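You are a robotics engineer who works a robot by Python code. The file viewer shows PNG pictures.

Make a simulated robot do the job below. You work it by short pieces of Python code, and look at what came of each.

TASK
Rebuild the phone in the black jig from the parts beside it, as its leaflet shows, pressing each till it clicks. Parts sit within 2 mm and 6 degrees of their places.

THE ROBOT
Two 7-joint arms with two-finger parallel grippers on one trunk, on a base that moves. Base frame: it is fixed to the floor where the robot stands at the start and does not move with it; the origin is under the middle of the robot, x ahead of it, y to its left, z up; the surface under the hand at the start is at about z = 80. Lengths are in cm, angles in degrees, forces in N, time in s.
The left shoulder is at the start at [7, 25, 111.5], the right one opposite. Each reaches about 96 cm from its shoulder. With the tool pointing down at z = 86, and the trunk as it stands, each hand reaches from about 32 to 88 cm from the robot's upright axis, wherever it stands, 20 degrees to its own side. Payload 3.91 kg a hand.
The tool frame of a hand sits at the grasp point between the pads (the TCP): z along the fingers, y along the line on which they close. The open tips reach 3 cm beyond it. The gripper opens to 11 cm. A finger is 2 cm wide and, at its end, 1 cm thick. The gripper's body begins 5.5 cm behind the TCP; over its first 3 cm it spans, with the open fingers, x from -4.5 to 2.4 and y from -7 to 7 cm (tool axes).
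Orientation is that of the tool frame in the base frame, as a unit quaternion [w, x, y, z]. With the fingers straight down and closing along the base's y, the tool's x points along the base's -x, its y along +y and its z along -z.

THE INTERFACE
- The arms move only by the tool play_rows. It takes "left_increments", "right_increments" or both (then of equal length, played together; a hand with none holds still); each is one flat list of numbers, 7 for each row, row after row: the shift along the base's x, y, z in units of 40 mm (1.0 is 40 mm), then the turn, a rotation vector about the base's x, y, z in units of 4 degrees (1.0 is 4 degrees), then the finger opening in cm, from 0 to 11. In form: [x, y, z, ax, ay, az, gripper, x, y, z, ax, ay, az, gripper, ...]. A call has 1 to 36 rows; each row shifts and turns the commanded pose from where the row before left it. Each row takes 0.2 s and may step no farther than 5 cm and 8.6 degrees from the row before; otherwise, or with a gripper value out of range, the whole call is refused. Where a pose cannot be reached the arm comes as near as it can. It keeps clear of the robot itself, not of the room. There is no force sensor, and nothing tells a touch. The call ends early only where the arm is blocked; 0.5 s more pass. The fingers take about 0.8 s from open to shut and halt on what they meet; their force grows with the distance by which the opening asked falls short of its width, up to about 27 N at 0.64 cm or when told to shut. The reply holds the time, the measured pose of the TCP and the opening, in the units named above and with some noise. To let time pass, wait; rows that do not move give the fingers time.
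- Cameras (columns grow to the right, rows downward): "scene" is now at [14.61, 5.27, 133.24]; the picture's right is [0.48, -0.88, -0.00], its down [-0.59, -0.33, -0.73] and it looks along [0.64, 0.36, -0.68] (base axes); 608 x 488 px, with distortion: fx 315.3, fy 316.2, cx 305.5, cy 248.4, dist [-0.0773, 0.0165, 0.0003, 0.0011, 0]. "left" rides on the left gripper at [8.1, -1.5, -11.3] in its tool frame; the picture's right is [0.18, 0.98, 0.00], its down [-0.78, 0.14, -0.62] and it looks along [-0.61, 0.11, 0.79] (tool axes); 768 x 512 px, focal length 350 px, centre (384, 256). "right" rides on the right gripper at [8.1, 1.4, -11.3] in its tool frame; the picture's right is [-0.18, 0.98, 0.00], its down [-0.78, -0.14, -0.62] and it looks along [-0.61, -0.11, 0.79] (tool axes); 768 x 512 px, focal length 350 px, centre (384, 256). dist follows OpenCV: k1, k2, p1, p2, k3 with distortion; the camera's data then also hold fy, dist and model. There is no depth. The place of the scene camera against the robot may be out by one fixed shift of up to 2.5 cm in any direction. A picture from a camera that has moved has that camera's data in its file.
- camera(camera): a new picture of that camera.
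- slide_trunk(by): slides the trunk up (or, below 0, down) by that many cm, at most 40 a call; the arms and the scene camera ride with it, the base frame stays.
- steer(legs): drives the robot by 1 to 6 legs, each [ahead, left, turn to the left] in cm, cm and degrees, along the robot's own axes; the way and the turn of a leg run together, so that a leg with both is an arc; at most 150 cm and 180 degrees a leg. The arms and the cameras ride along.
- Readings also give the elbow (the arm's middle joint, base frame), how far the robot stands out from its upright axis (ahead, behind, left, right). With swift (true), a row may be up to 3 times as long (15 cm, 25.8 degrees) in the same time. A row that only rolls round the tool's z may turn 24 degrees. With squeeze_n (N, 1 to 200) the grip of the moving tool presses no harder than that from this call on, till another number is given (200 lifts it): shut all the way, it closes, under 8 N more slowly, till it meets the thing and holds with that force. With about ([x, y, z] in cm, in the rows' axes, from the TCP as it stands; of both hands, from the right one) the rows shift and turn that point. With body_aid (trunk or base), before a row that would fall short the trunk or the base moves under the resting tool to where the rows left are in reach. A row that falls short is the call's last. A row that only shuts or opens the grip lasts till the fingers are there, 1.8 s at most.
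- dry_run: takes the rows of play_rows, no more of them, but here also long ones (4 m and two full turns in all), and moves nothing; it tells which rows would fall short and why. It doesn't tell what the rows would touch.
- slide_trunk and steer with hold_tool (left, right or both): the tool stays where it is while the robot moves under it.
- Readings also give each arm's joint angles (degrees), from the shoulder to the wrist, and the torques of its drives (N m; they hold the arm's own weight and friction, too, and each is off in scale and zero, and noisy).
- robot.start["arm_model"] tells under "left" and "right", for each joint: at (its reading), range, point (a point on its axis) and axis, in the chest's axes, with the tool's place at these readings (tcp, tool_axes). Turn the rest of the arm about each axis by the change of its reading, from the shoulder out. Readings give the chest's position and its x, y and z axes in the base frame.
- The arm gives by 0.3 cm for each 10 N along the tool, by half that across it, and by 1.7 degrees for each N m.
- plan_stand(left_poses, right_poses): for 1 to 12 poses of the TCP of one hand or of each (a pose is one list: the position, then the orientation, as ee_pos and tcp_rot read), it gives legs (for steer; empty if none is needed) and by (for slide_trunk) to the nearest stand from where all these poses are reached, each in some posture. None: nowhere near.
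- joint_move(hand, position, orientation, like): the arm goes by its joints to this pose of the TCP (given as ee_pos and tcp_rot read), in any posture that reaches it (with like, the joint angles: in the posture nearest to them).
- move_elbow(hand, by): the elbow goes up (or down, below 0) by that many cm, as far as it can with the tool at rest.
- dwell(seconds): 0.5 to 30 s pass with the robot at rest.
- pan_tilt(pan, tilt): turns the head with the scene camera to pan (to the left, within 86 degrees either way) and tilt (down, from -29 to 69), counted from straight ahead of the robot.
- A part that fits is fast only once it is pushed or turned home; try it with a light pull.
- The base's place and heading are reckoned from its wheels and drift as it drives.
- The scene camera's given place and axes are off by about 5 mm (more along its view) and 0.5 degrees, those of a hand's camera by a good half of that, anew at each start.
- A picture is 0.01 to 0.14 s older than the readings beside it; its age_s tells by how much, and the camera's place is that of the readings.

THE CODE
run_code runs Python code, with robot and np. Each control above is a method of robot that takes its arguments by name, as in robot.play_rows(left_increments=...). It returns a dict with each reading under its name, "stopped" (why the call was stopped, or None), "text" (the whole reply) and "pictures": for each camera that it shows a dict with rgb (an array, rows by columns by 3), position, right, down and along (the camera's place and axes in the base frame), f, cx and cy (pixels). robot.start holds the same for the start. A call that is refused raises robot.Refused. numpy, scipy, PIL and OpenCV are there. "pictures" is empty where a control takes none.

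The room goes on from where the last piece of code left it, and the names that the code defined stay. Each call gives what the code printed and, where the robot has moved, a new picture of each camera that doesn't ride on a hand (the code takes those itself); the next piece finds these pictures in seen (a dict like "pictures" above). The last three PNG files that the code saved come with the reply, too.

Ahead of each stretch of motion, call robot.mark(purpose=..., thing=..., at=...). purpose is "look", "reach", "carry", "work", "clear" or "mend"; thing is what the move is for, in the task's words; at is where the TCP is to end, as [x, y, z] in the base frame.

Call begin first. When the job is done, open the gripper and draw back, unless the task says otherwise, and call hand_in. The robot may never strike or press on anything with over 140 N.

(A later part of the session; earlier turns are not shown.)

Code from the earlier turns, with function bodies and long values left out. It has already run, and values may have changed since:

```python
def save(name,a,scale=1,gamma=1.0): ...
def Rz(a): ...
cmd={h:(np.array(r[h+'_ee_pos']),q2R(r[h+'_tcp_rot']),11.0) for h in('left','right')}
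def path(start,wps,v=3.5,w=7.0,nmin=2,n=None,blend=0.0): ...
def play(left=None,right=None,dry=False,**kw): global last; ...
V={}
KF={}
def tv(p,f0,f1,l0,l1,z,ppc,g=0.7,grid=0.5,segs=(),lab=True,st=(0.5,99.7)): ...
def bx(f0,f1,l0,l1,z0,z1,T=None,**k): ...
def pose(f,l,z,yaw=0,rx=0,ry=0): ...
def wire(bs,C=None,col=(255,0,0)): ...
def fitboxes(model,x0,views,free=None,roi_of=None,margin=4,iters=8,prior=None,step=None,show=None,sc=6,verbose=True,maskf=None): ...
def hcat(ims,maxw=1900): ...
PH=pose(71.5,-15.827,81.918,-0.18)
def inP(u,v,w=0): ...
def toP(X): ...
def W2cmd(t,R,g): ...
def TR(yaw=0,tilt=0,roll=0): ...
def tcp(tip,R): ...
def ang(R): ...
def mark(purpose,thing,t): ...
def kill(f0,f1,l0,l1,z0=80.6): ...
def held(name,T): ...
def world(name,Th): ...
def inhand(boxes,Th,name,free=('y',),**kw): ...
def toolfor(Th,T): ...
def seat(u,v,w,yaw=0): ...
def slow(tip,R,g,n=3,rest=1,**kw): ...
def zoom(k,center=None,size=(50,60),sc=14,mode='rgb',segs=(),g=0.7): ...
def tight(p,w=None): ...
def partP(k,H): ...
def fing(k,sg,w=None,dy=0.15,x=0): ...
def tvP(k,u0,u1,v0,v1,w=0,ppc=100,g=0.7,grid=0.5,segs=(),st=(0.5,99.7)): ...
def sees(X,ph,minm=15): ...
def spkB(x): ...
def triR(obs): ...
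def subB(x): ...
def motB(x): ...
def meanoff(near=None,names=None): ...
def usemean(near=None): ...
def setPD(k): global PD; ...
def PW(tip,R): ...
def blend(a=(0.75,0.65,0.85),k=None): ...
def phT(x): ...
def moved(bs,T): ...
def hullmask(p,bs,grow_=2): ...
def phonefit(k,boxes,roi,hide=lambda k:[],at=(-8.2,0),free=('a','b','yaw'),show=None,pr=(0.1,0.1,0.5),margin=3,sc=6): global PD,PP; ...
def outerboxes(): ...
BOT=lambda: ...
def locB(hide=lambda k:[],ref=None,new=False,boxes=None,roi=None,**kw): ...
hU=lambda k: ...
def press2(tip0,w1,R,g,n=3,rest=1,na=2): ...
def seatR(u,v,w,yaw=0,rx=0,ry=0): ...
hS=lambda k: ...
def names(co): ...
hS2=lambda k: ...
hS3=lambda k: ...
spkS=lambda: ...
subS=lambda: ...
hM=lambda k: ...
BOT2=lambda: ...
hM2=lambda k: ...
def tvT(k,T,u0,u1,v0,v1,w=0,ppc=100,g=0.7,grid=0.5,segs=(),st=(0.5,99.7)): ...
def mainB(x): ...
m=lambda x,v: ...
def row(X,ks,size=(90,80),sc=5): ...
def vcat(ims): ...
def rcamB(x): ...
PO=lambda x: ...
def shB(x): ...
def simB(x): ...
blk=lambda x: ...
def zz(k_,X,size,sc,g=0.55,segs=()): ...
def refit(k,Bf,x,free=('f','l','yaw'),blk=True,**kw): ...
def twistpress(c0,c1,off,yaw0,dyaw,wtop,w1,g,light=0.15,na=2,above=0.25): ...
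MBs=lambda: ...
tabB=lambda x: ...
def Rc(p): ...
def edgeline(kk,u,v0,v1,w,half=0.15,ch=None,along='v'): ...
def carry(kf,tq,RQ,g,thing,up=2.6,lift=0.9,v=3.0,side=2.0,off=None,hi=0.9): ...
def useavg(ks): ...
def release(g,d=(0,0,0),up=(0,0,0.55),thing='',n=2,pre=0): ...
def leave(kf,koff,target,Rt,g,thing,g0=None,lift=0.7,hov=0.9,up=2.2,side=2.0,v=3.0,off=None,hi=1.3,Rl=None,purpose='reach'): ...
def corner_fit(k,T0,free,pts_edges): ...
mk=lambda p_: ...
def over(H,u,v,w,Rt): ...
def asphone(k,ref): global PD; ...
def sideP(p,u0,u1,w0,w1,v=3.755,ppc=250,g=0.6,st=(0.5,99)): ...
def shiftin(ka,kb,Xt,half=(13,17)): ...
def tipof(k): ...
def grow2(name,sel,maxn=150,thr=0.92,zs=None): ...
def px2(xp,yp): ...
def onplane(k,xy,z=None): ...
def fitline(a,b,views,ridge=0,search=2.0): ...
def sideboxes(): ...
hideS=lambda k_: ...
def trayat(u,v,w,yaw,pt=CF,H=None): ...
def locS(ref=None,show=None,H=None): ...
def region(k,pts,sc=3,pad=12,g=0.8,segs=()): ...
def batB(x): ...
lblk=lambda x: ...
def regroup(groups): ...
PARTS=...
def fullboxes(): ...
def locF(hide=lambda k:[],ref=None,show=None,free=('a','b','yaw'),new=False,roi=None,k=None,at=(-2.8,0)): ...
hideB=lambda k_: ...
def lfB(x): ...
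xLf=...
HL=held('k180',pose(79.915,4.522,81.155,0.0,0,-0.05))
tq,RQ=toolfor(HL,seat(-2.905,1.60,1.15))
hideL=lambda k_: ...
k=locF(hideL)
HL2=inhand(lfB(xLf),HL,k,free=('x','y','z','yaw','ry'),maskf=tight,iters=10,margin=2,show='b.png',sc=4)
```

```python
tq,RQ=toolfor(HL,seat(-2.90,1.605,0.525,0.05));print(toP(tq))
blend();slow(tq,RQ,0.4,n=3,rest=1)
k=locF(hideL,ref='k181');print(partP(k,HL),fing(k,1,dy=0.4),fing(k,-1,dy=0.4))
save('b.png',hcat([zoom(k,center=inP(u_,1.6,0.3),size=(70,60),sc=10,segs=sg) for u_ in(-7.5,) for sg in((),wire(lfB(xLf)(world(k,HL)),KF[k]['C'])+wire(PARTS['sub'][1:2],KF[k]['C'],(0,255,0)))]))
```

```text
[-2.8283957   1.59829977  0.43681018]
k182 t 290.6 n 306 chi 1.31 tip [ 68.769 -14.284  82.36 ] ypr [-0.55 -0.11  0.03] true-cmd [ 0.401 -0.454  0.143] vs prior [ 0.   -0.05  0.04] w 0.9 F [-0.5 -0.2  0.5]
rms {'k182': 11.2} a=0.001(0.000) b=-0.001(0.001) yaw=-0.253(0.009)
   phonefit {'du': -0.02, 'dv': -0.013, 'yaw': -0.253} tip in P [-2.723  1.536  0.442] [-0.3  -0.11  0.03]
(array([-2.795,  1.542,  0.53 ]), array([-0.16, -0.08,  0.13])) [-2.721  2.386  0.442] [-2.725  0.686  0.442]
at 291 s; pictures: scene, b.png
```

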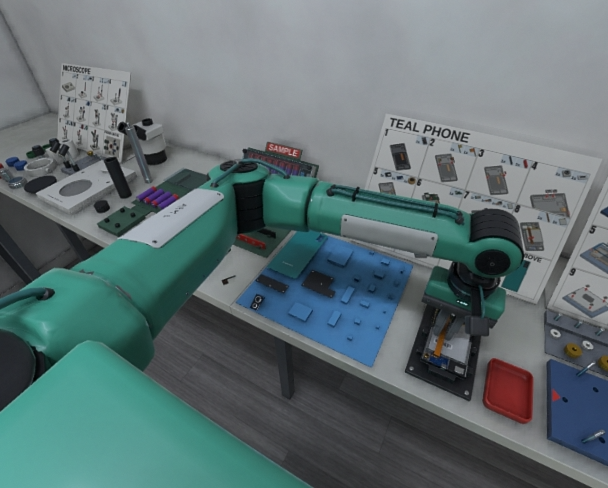

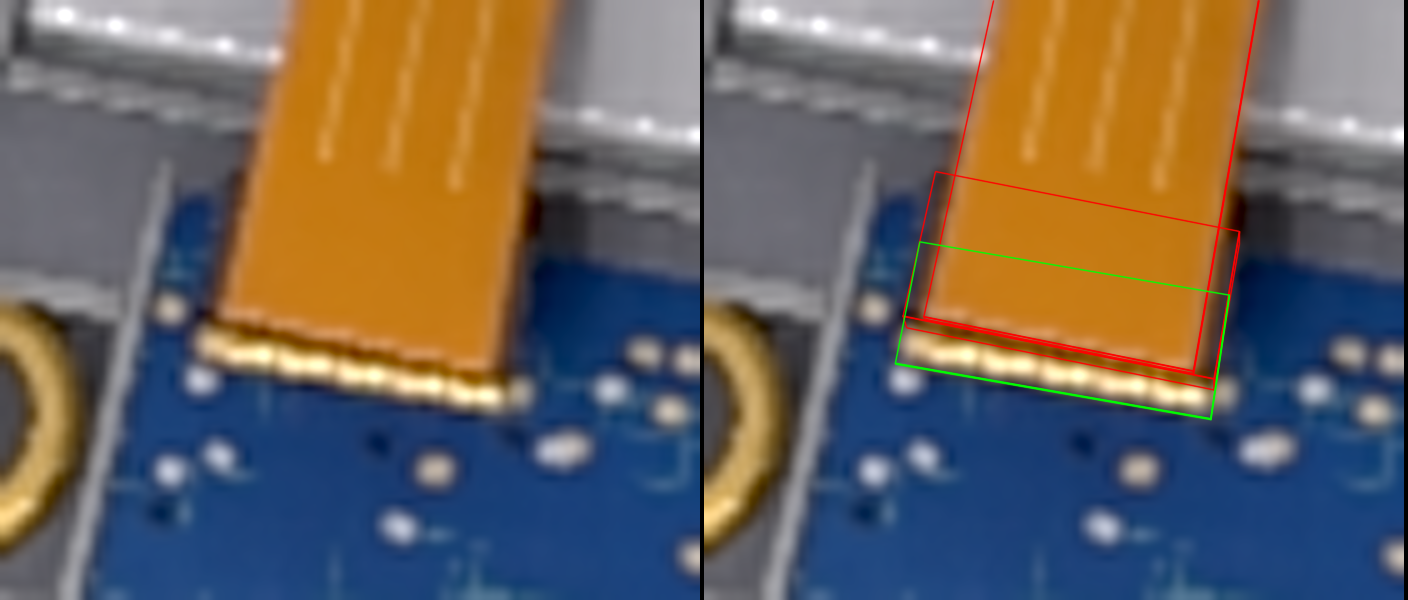

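```python
release(1.45,d=(-0.08,0.05,-0.025),up=(0,0.0,0.6),thing='long flex',pre=2)
k=locF(lambda k_:lfB(xLf)(seat(-2.9,1.6,0.33)),ref='k181')
save('b.png',hcat([zoom(k,center=inP(u_,1.6,0.3),size=(50,50),sc=9,segs=sg) for u_ in(-7.5,1.7) for sg in((),wire(lfB(xLf)(seat(-2.9,1.6,0.33)),KF[k]['C']))]))
save('a.png',KF[k]['rgb'][::-1,::-1][190:512,220:560],4,0.7)
```

```text
k183 t 292.2 n 308 chi 1.23 tip [ 68.74  -14.283  82.936] ypr [-0.53 -0.6  -0.18] true-cmd [ 0.478 -0.492  0.143] vs prior [ 0.07  0.04 -0.04] w 1.49 F [ 0.2 -0.7 -0.7]
rms {'k183': 10.5} a=-0.000(0.000) b=-0.001(0.001) yaw=-0.259(0.010)
   phonefit {'du': -0.02, 'dv': -0.015, 'yaw': -0.259} tip in P [-2.752  1.537  1.018] [-0.27 -0.6  -0.18]
at 292 s; pictures: scene, b.png, a.png
```

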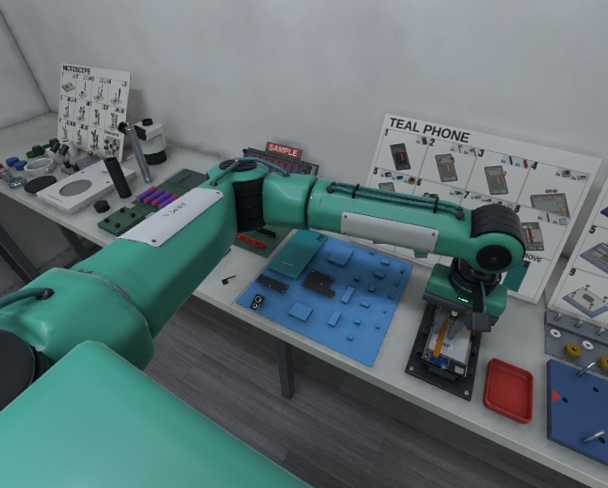

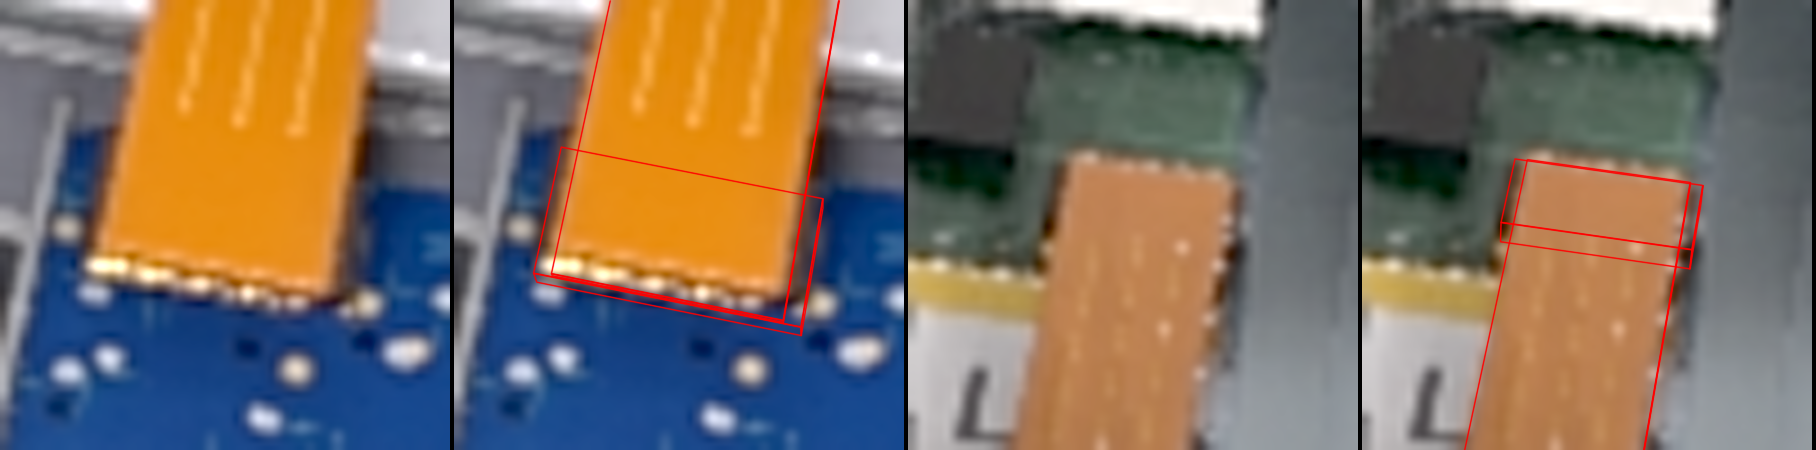

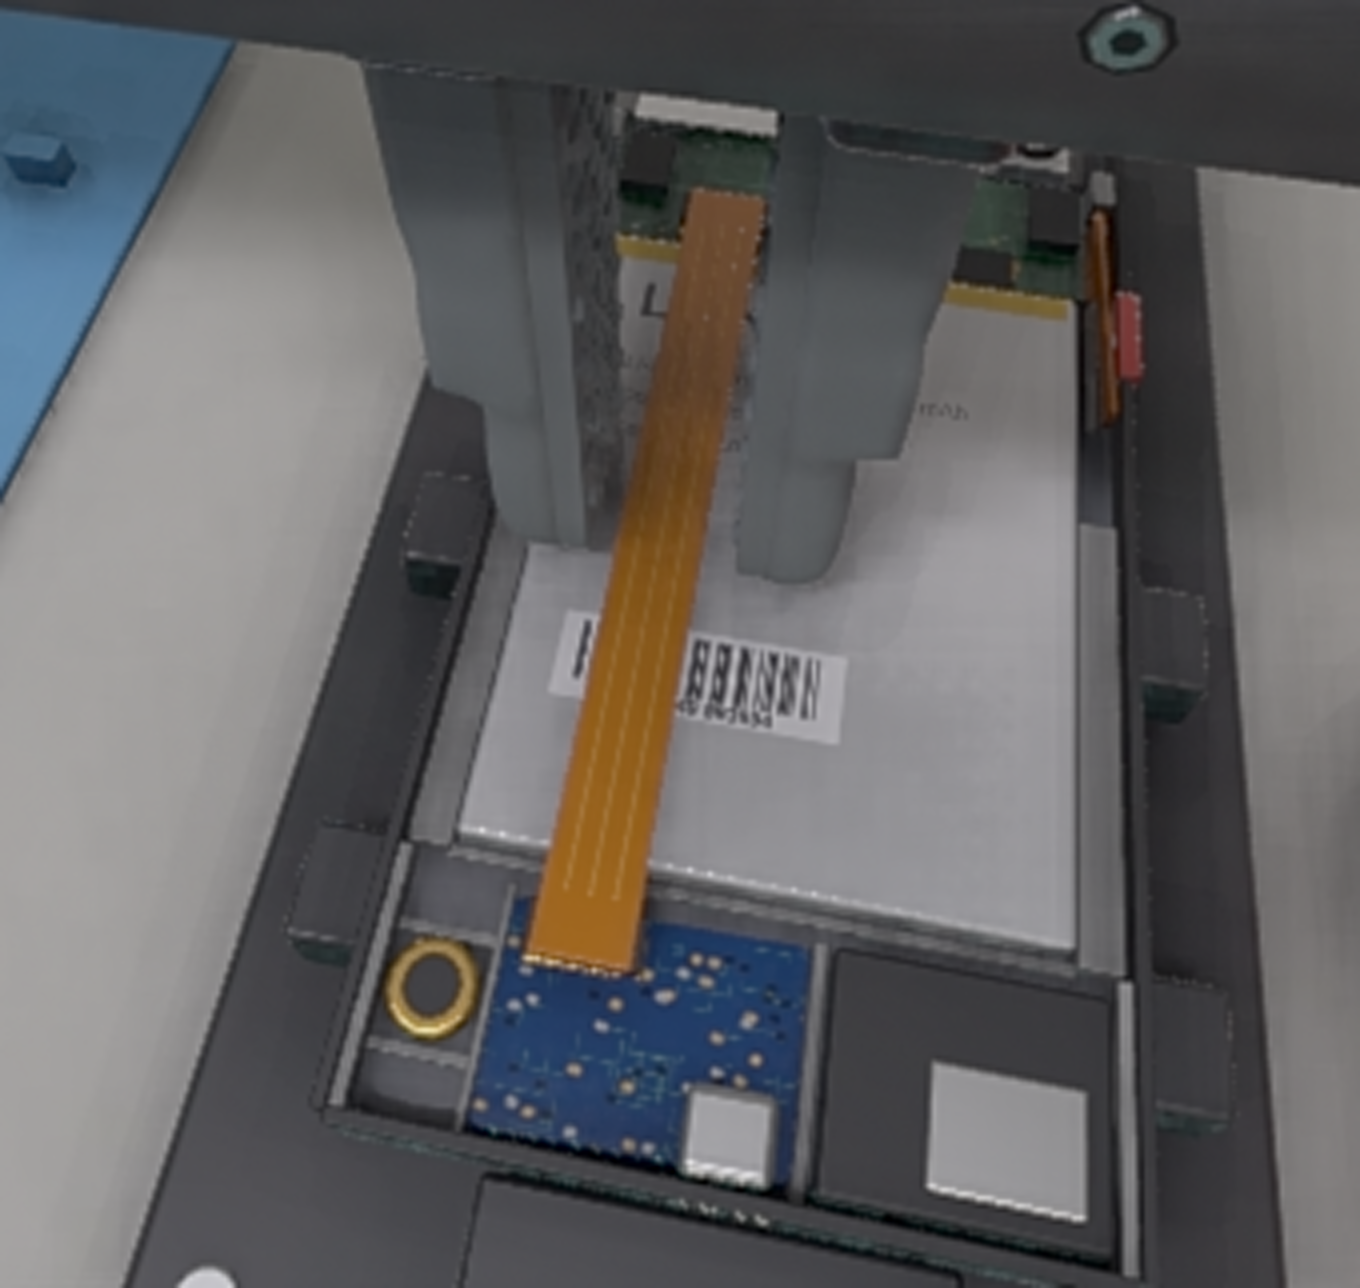

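```python
def twistpress(c0,c1,off,yaw0,dyaw,wtop,w1,g,light=0.15,na=2,above=0.25,**kw):
    R0=PH[1]@TR(yaw0);R1=PH[1]@TR(yaw0+dyaw);o0=np.array([*off,0.]);o1=Rz(dyaw)@o0
    f=lambda c,o,w,R:W2cmd(tcp(inP(c[0]+o[0],c[1]+o[1],w),R),R,g)
    A=f(c0,o0,wtop+above,R0);B_=f(c0,o0,wtop-light,R0);C_=f(c1,o1,wtop-light-0.03,R1);D_=f(c1,o1,w1,R1)
    return play([(a,b,float(g)) for a,b,_ in path(cmd['left'],[A],n=na)]+path(A,[B_],n=2)+path(B_,[C_],n=2)+path(C_,[D_],n=2)+[D_],squeeze_n=200)
mark('work','long flex',tcp(inP(-2.9,1.6,0.43),PH[1]@TR(0)))
blend()
twistpress((-2.83,1.6),(-2.91,1.6),(0,0),0,0,0.54,-0.08,0.1,light=0.08,na=2,above=0.3)
k=locF(lambda k_:lfB(xLf)(seat(-2.9,1.6,0.3)),ref='k183');print(fing(k,1),fing(k,-1))
save('b.png',hcat([zoom(kk,center=inP(-7.5,1.6,0.3),size=(50,50),sc=9,segs=sg) for kk in('k183p',k) for sg in((),wire(lfB(xLf)(seat(-2.9,1.6,0.23)),KF[kk]['C']))]))
```

```text
k184 t 294.1 n 299 chi 1.30 tip [ 68.537 -14.178  82.342] ypr [-0.51  0.48 -0.08] true-cmd [ 0.351 -0.427  0.654] vs prior [-0.03  0.07  0.05] w 0.02 F [ 0.5  2.2 12.3]
rms {'k184': 10.9} a=-0.007(0.001) b=0.009(0.001) yaw=-0.321(0.009)
   phonefit {'du': -0.027, 'dv': -0.009, 'yaw': -0.321} tip in P [-2.95   1.632  0.424] [-0.19  0.48 -0.08]
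[-2.95   1.792  0.424] [-2.95   1.472  0.425]
at 294 s; pictures: scene, b.png
```

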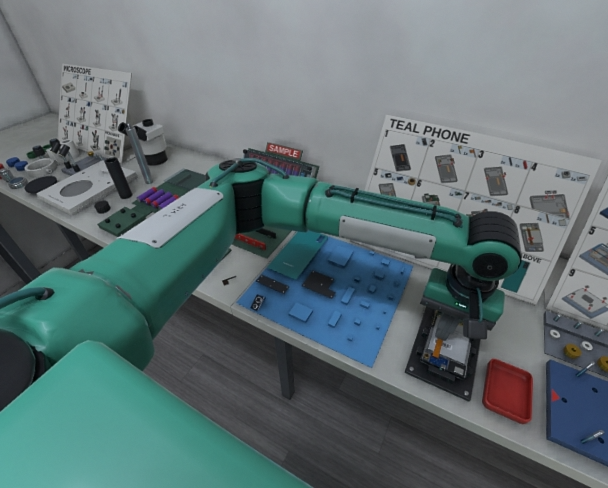

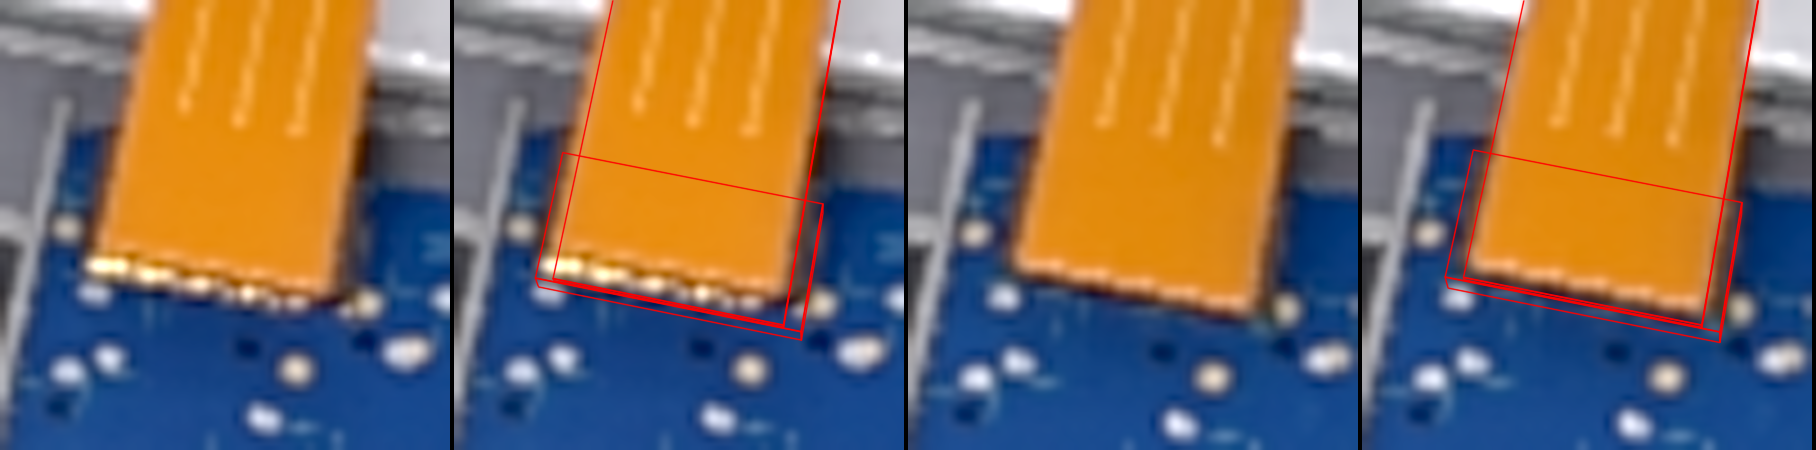

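```python
PARTS['lflex']=lfB(xLf)(seat(-2.87,1.6,0.235))
for nm,X in dict(L=(70,11,81.2),Lfar=(72,13,81.2),Lnear=(68,8,81.2),bot=(66,20,81.2),botL=(66,23,81.2),botR=(66,17,81.2),lens=(60.5,19.5,81)).items():
    s_=sorted(sees(np.array(X),False,8),key=lambda a:a[1]);print(nm,[(a,b) for a,b,c_ in s_[:22]])
```

```text
L [('k2', 17.7), ('k3', 17.7), ('k1', 17.8), ('k92', 18.0), ('k91', 18.1), ('M2', 19.3), ('k4', 19.6), ('k81', 22.5), ('k69', 22.6), ('k80', 22.6), ('k79', 22.7), ('k82', 22.7), ('k83', 22.7), ('k19', 22.9), ('k20', 22.9), ('k78', 22.9), ('k68', 23.0), ('k15', 23.1), ('k16', 23.3), ('k18', 23.7), ('k14', 23.8), ('k111', 24.0)]
Lfar [('k180', 17.0), ('k179', 17.1), ('k178', 17.7), ('k91', 19.4), ('k92', 19.4), ('k3', 19.5), ('k1', 19.6), ('k2', 19.6), ('k90', 19.9), ('M2', 21.0), ('k4', 21.3), ('k69', 24.4), ('k81', 24.7), ('k80', 24.8), ('k68', 24.9), ('k79', 24.9), ('k82', 24.9), ('k83', 24.9), ('k78', 25.1), ('k19', 25.2), ('k20', 25.2), ('k15', 25.6)]
Lnear [('k159', 13.8), ('k160', 13.9), ('k158', 15.0), ('k2', 15.9), ('k3', 15.9), ('k1', 16.0), ('k143', 16.2), ('k144', 16.4), ('k142', 17.1), ('M2', 17.6), ('k4', 17.9), ('k81', 19.8), ('k80', 19.9), ('k79', 20.0), ('k82', 20.0), ('k83', 20.0), ('k69', 20.2), ('k78', 20.3), ('k20', 20.4), ('k68', 20.7), ('k18', 21.2), ('k111', 21.2)]
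bot [('k3', 21.7), ('k1', 21.8), ('k2', 21.8), ('M2', 23.2), ('k4', 23.6), ('k20', 24.0), ('k19', 24.1), ('k15', 24.9), ('k16', 25.1), ('k14', 25.5), ('k18', 25.6), ('k17', 26.3), ('k13', 29.3)]
botL [('k19', 26.1), ('k20', 26.1), ('k15', 27.0), ('k16', 27.2), ('k14', 27.7), ('k18', 27.7), ('k17', 28.5)]
botR [('k3', 19.6), ('k1', 19.7), ('k2', 19.7), ('M2', 21.2), ('k4', 21.6), ('k19', 22.2), ('k20', 22.2), ('k15', 22.9), ('k16', 23.1), ('k14', 23.6), ('k18', 23.7), ('k17', 24.3), ('k13', 27.0)]
lens [('k123', 19.4), ('k122', 19.5), ('k121', 20.1), ('k15', 21.5), ('k16', 21.7), ('k14', 22.3), ('k18', 22.4)]
at 294 s; pictures: none, as the robot has not moved
```

```python
save('a.png',hcat([tv('k1',63,75,6.5,25,81.2,50,grid=1),tv('k19',57,75,6.5,25,81.2,50,grid=1)]))
box=[(f_,l_,z_) for f_ in(64,74) for l_ in(6.5,24) for z_ in(80.4,81.4)]
save('b.png',vcat([region('k1',box,4),region('k19',box,4)]))
save('c.png',V['C']['rgb'][::-1,::-1][330:512,80:330],7,0.8)
```

```text
at 294 s; pictures: a.png, b.png, c.png
```

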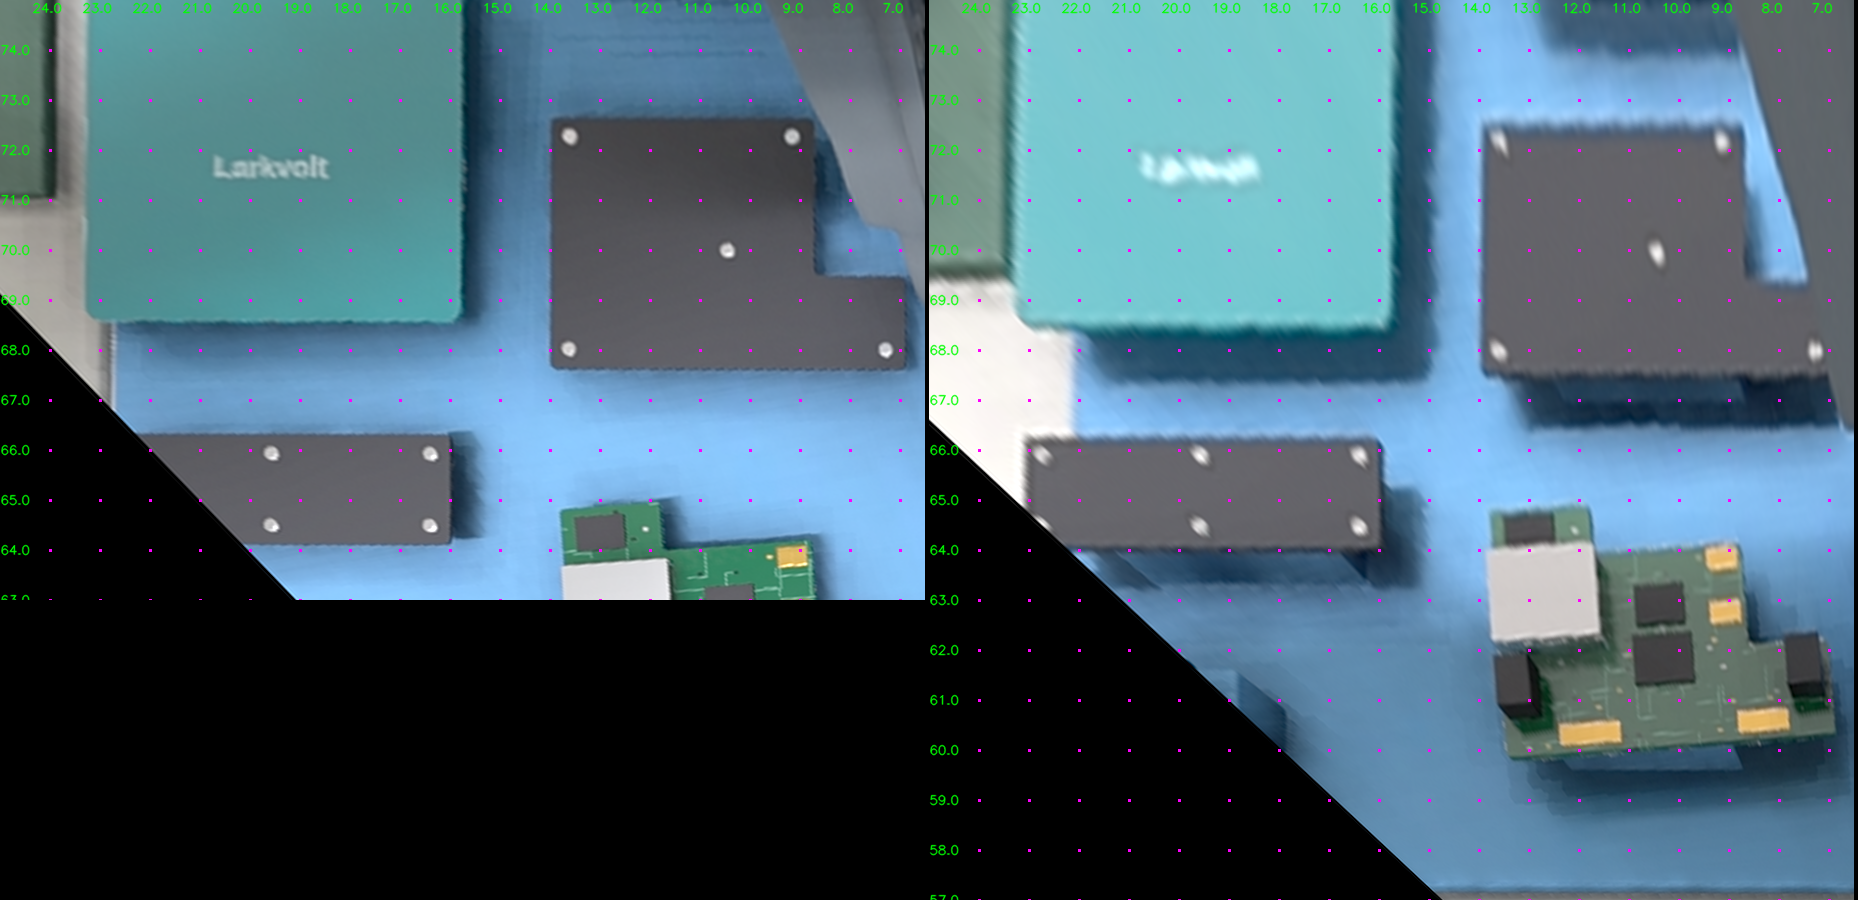

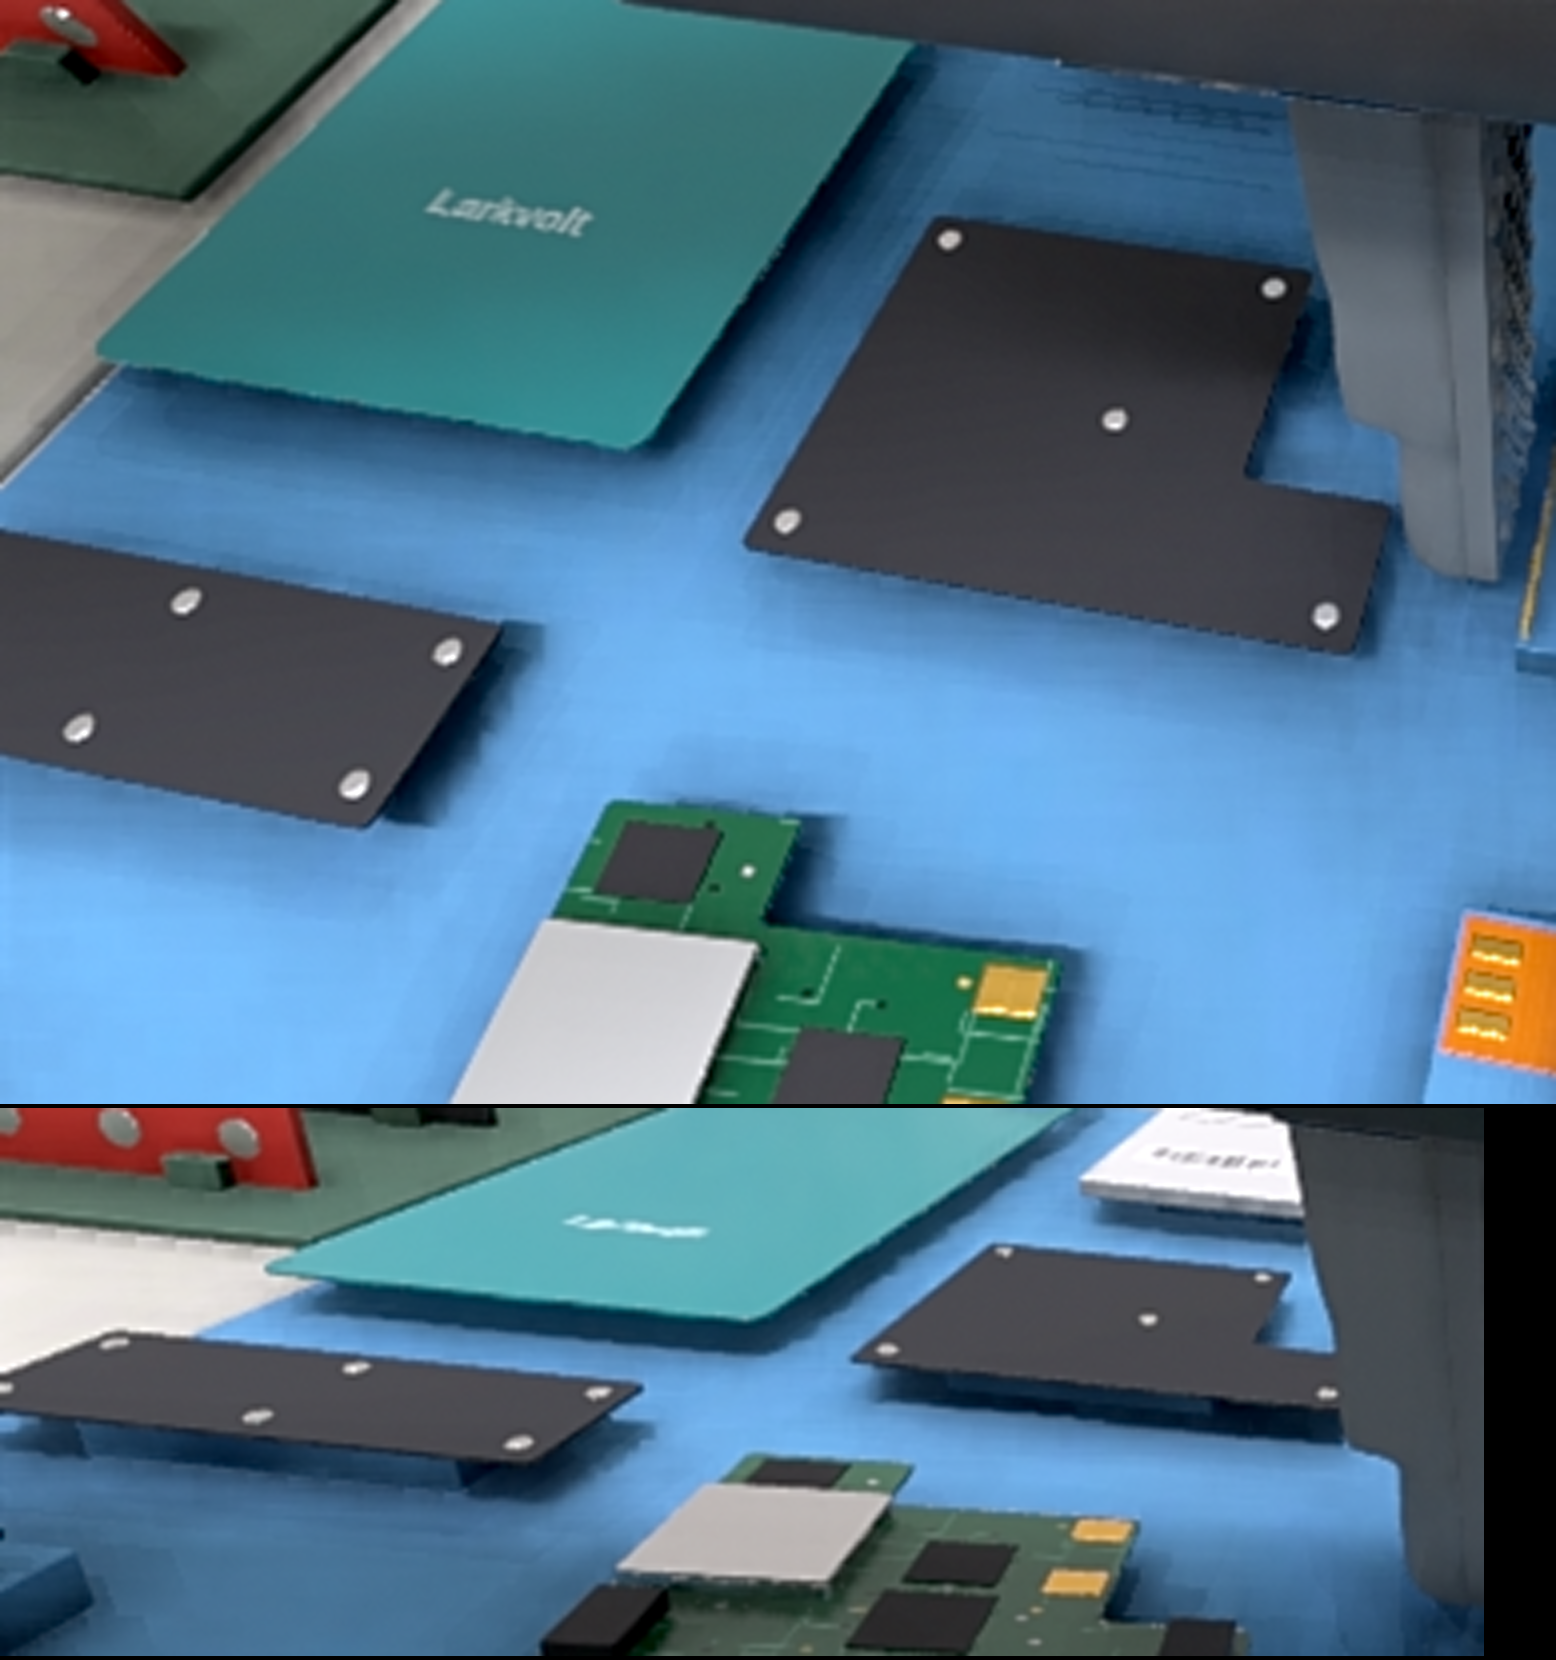

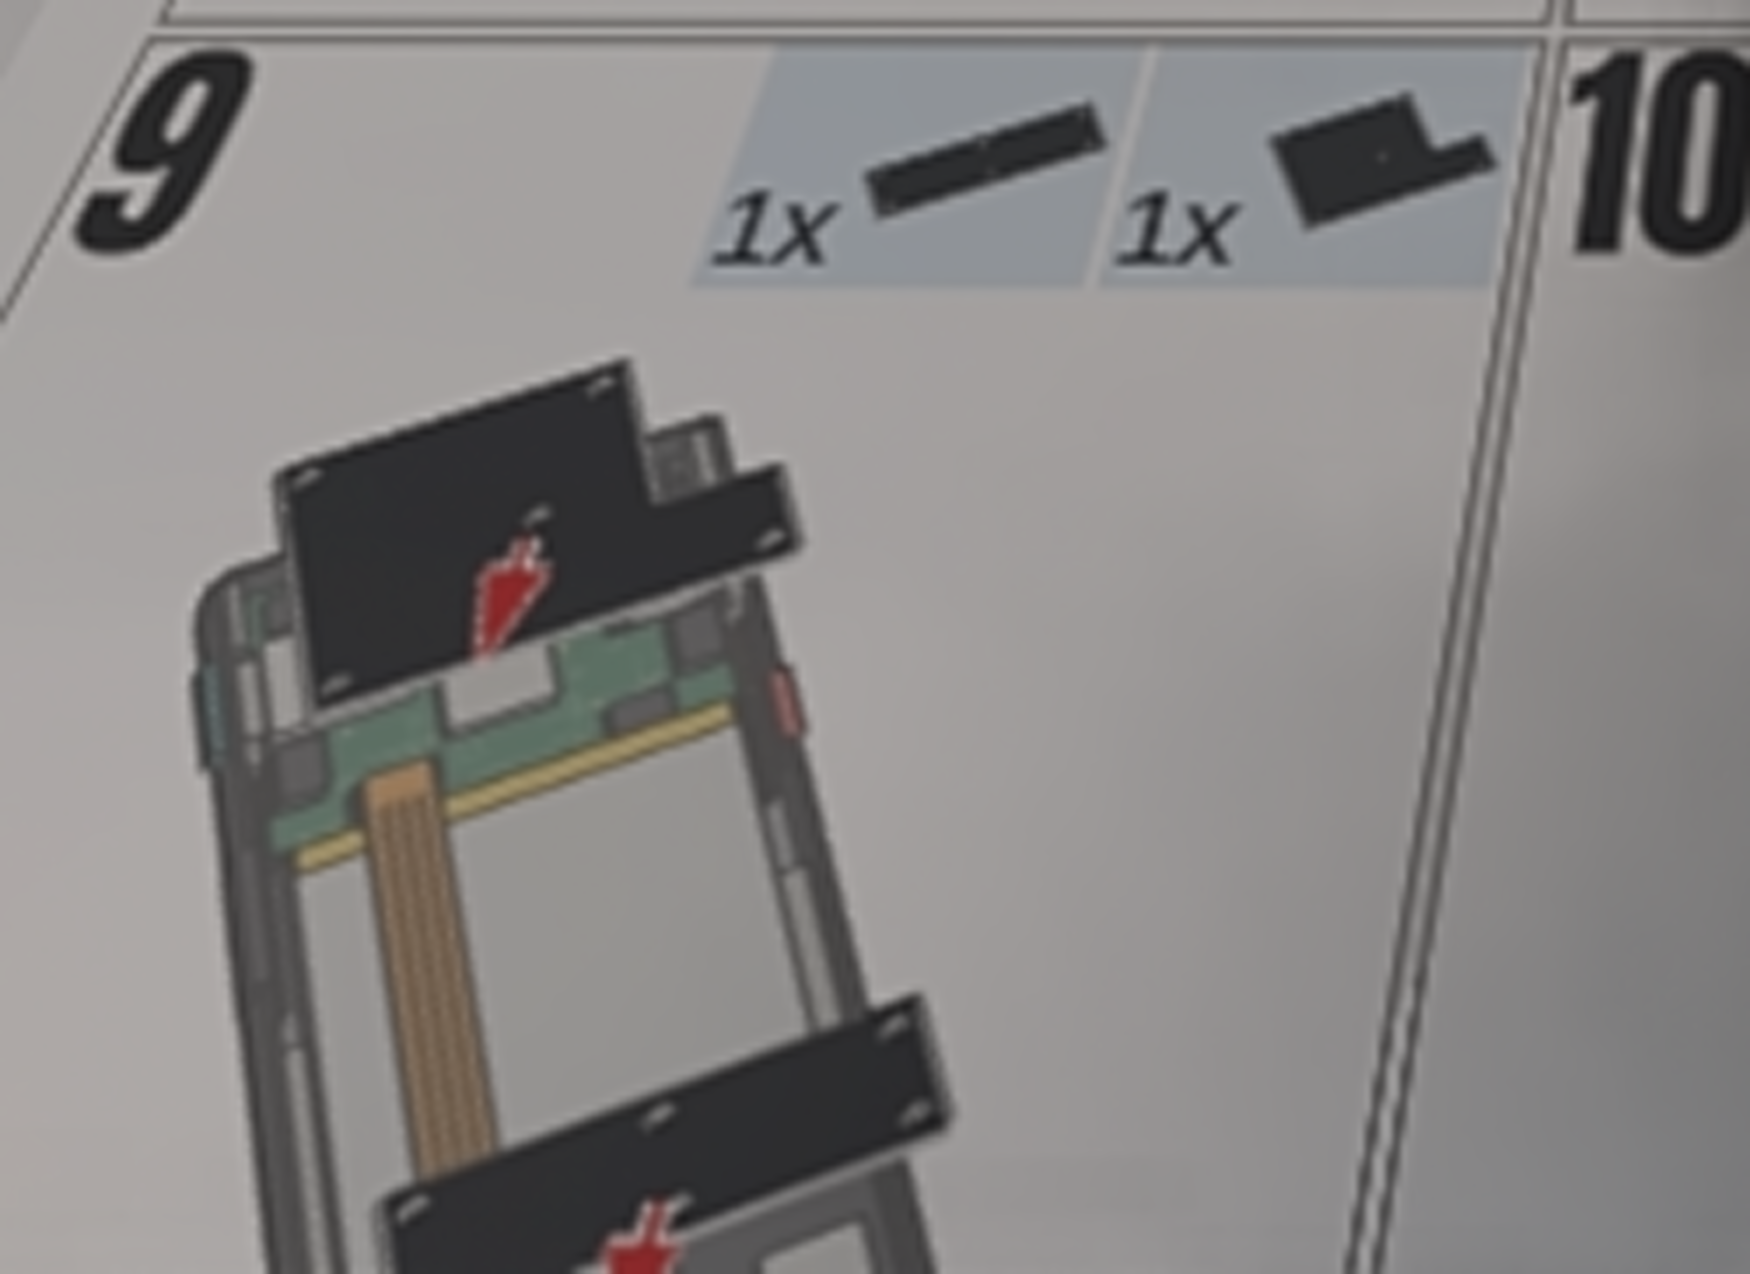

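```python
def dot(u,v,z,T,g,D=0.32): return bx(u-D/2,u+D/2,v-D/2,v+D/2,z-0.01,z+0.015,T,g=g,n=12)
def topcB(x):
    def f(T):
        W=x['W']/2;H=x['H'];e=x['e']
        return [bx(0,x['L1'],-W,W,0,H,T,g=0),bx(x['L1'],x['L'],x['v2'],W,0,H,T,g=0)]+[dot(u_,v_,H,T,1) for u_,v_ in((e,W-e),(e,e-W),(x['L']-e,W-e),(x['L']-e,x['v2']+x['e2']),(x['su'],0))]
    return f
x0=dict(f=67.65,l=10.44,z=81.09,yaw=0,W=7.1,L=5.0,L1=1.85,v2=-1.72,H=0.08,e=0.38,e2=0.45,su=2.36)
xTc=fitboxes(lambda x,v:topcB(x)(PO(x)),x0,['k1','k4','k19','k91','k178','k159','k81'],free=[a for a in x0 if a!='z'],iters=12,margin=2,maskf=tight,show='a.png',sc=2)
def botcB(x):
    def f(T):
        W=x['W']/2;H=x['H'];L=x['L']/2;e=x['e']
        return [bx(-L,L,-W,W,0,H,T,g=0)]+[dot(s_*(L-e),v_*(W-e),H,T,1) for s_ in(1,-1) for v_ in(-1,0,1)]
    return f
x0=dict(f=65.24,l=19.57,z=81.09,yaw=0,W=7.1,L=2.2,H=0.08,e=0.38)
xBc=fitboxes(lambda x,v:botcB(x)(PO(x)),x0,['k1','k4','k19','k14','k123','k121'],free=[a for a in x0 if a!='z'],iters=12,margin=2,maskf=tight,show='b.png',sc=3)
```

```text
rms {'k1': 3.9, 'k4': 4.2, 'k19': 7.7, 'k91': 4.4, 'k178': 5.5, 'k159': 6.8, 'k81': 5.3} f=67.655(0.001) l=10.468(0.001) yaw=-0.064(0.007) W=7.116(0.001) L=5.033(0.001) L1=1.856(0.001) v2=-1.719(0.001) H=0.056(0.001) e=0.382(0.001) e2=0.431(0.001) su=2.368(0.001)
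rms {'k1': 8.3, 'k4': 7.7, 'k19': 10.7, 'k14': 15.0, 'k123': 9.1, 'k121': 5.2} f=65.233(0.001) l=19.588(0.001) yaw=-0.110(0.009) W=7.144(0.001) L=2.214(0.001) H=0.074(0.001) e=0.393(0.001)
at 294 s; pictures: a.png, b.png
```

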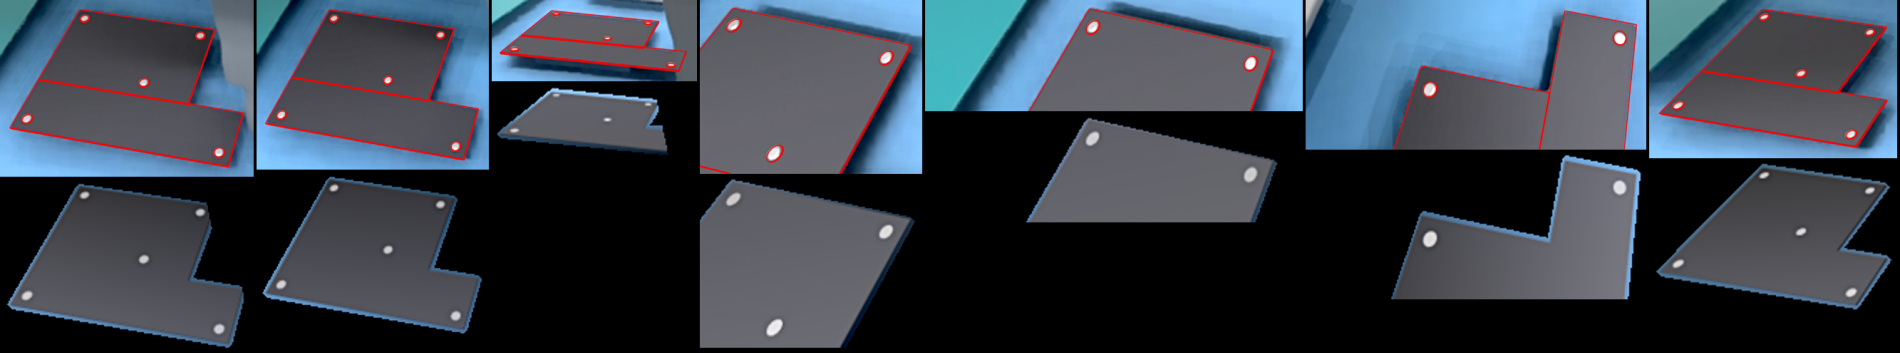

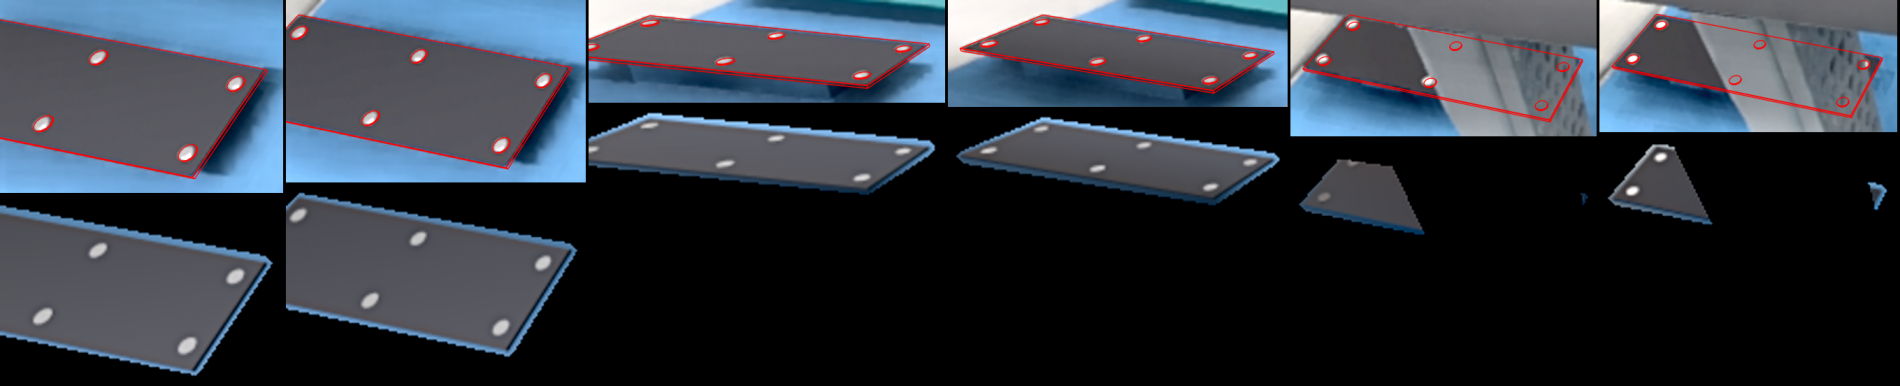

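```python
import inspect
for k in 'ABC':
    print(V[k]['rgb'].shape)
    save('leaf%s.png'%k,V[k]['rgb'][::-1,::-1],2,0.8)
```

```text
(512, 768, 3)
(512, 768, 3)
(512, 768, 3)
at 294 s; pictures: leafA.png, leafB.png, leafC.png
```

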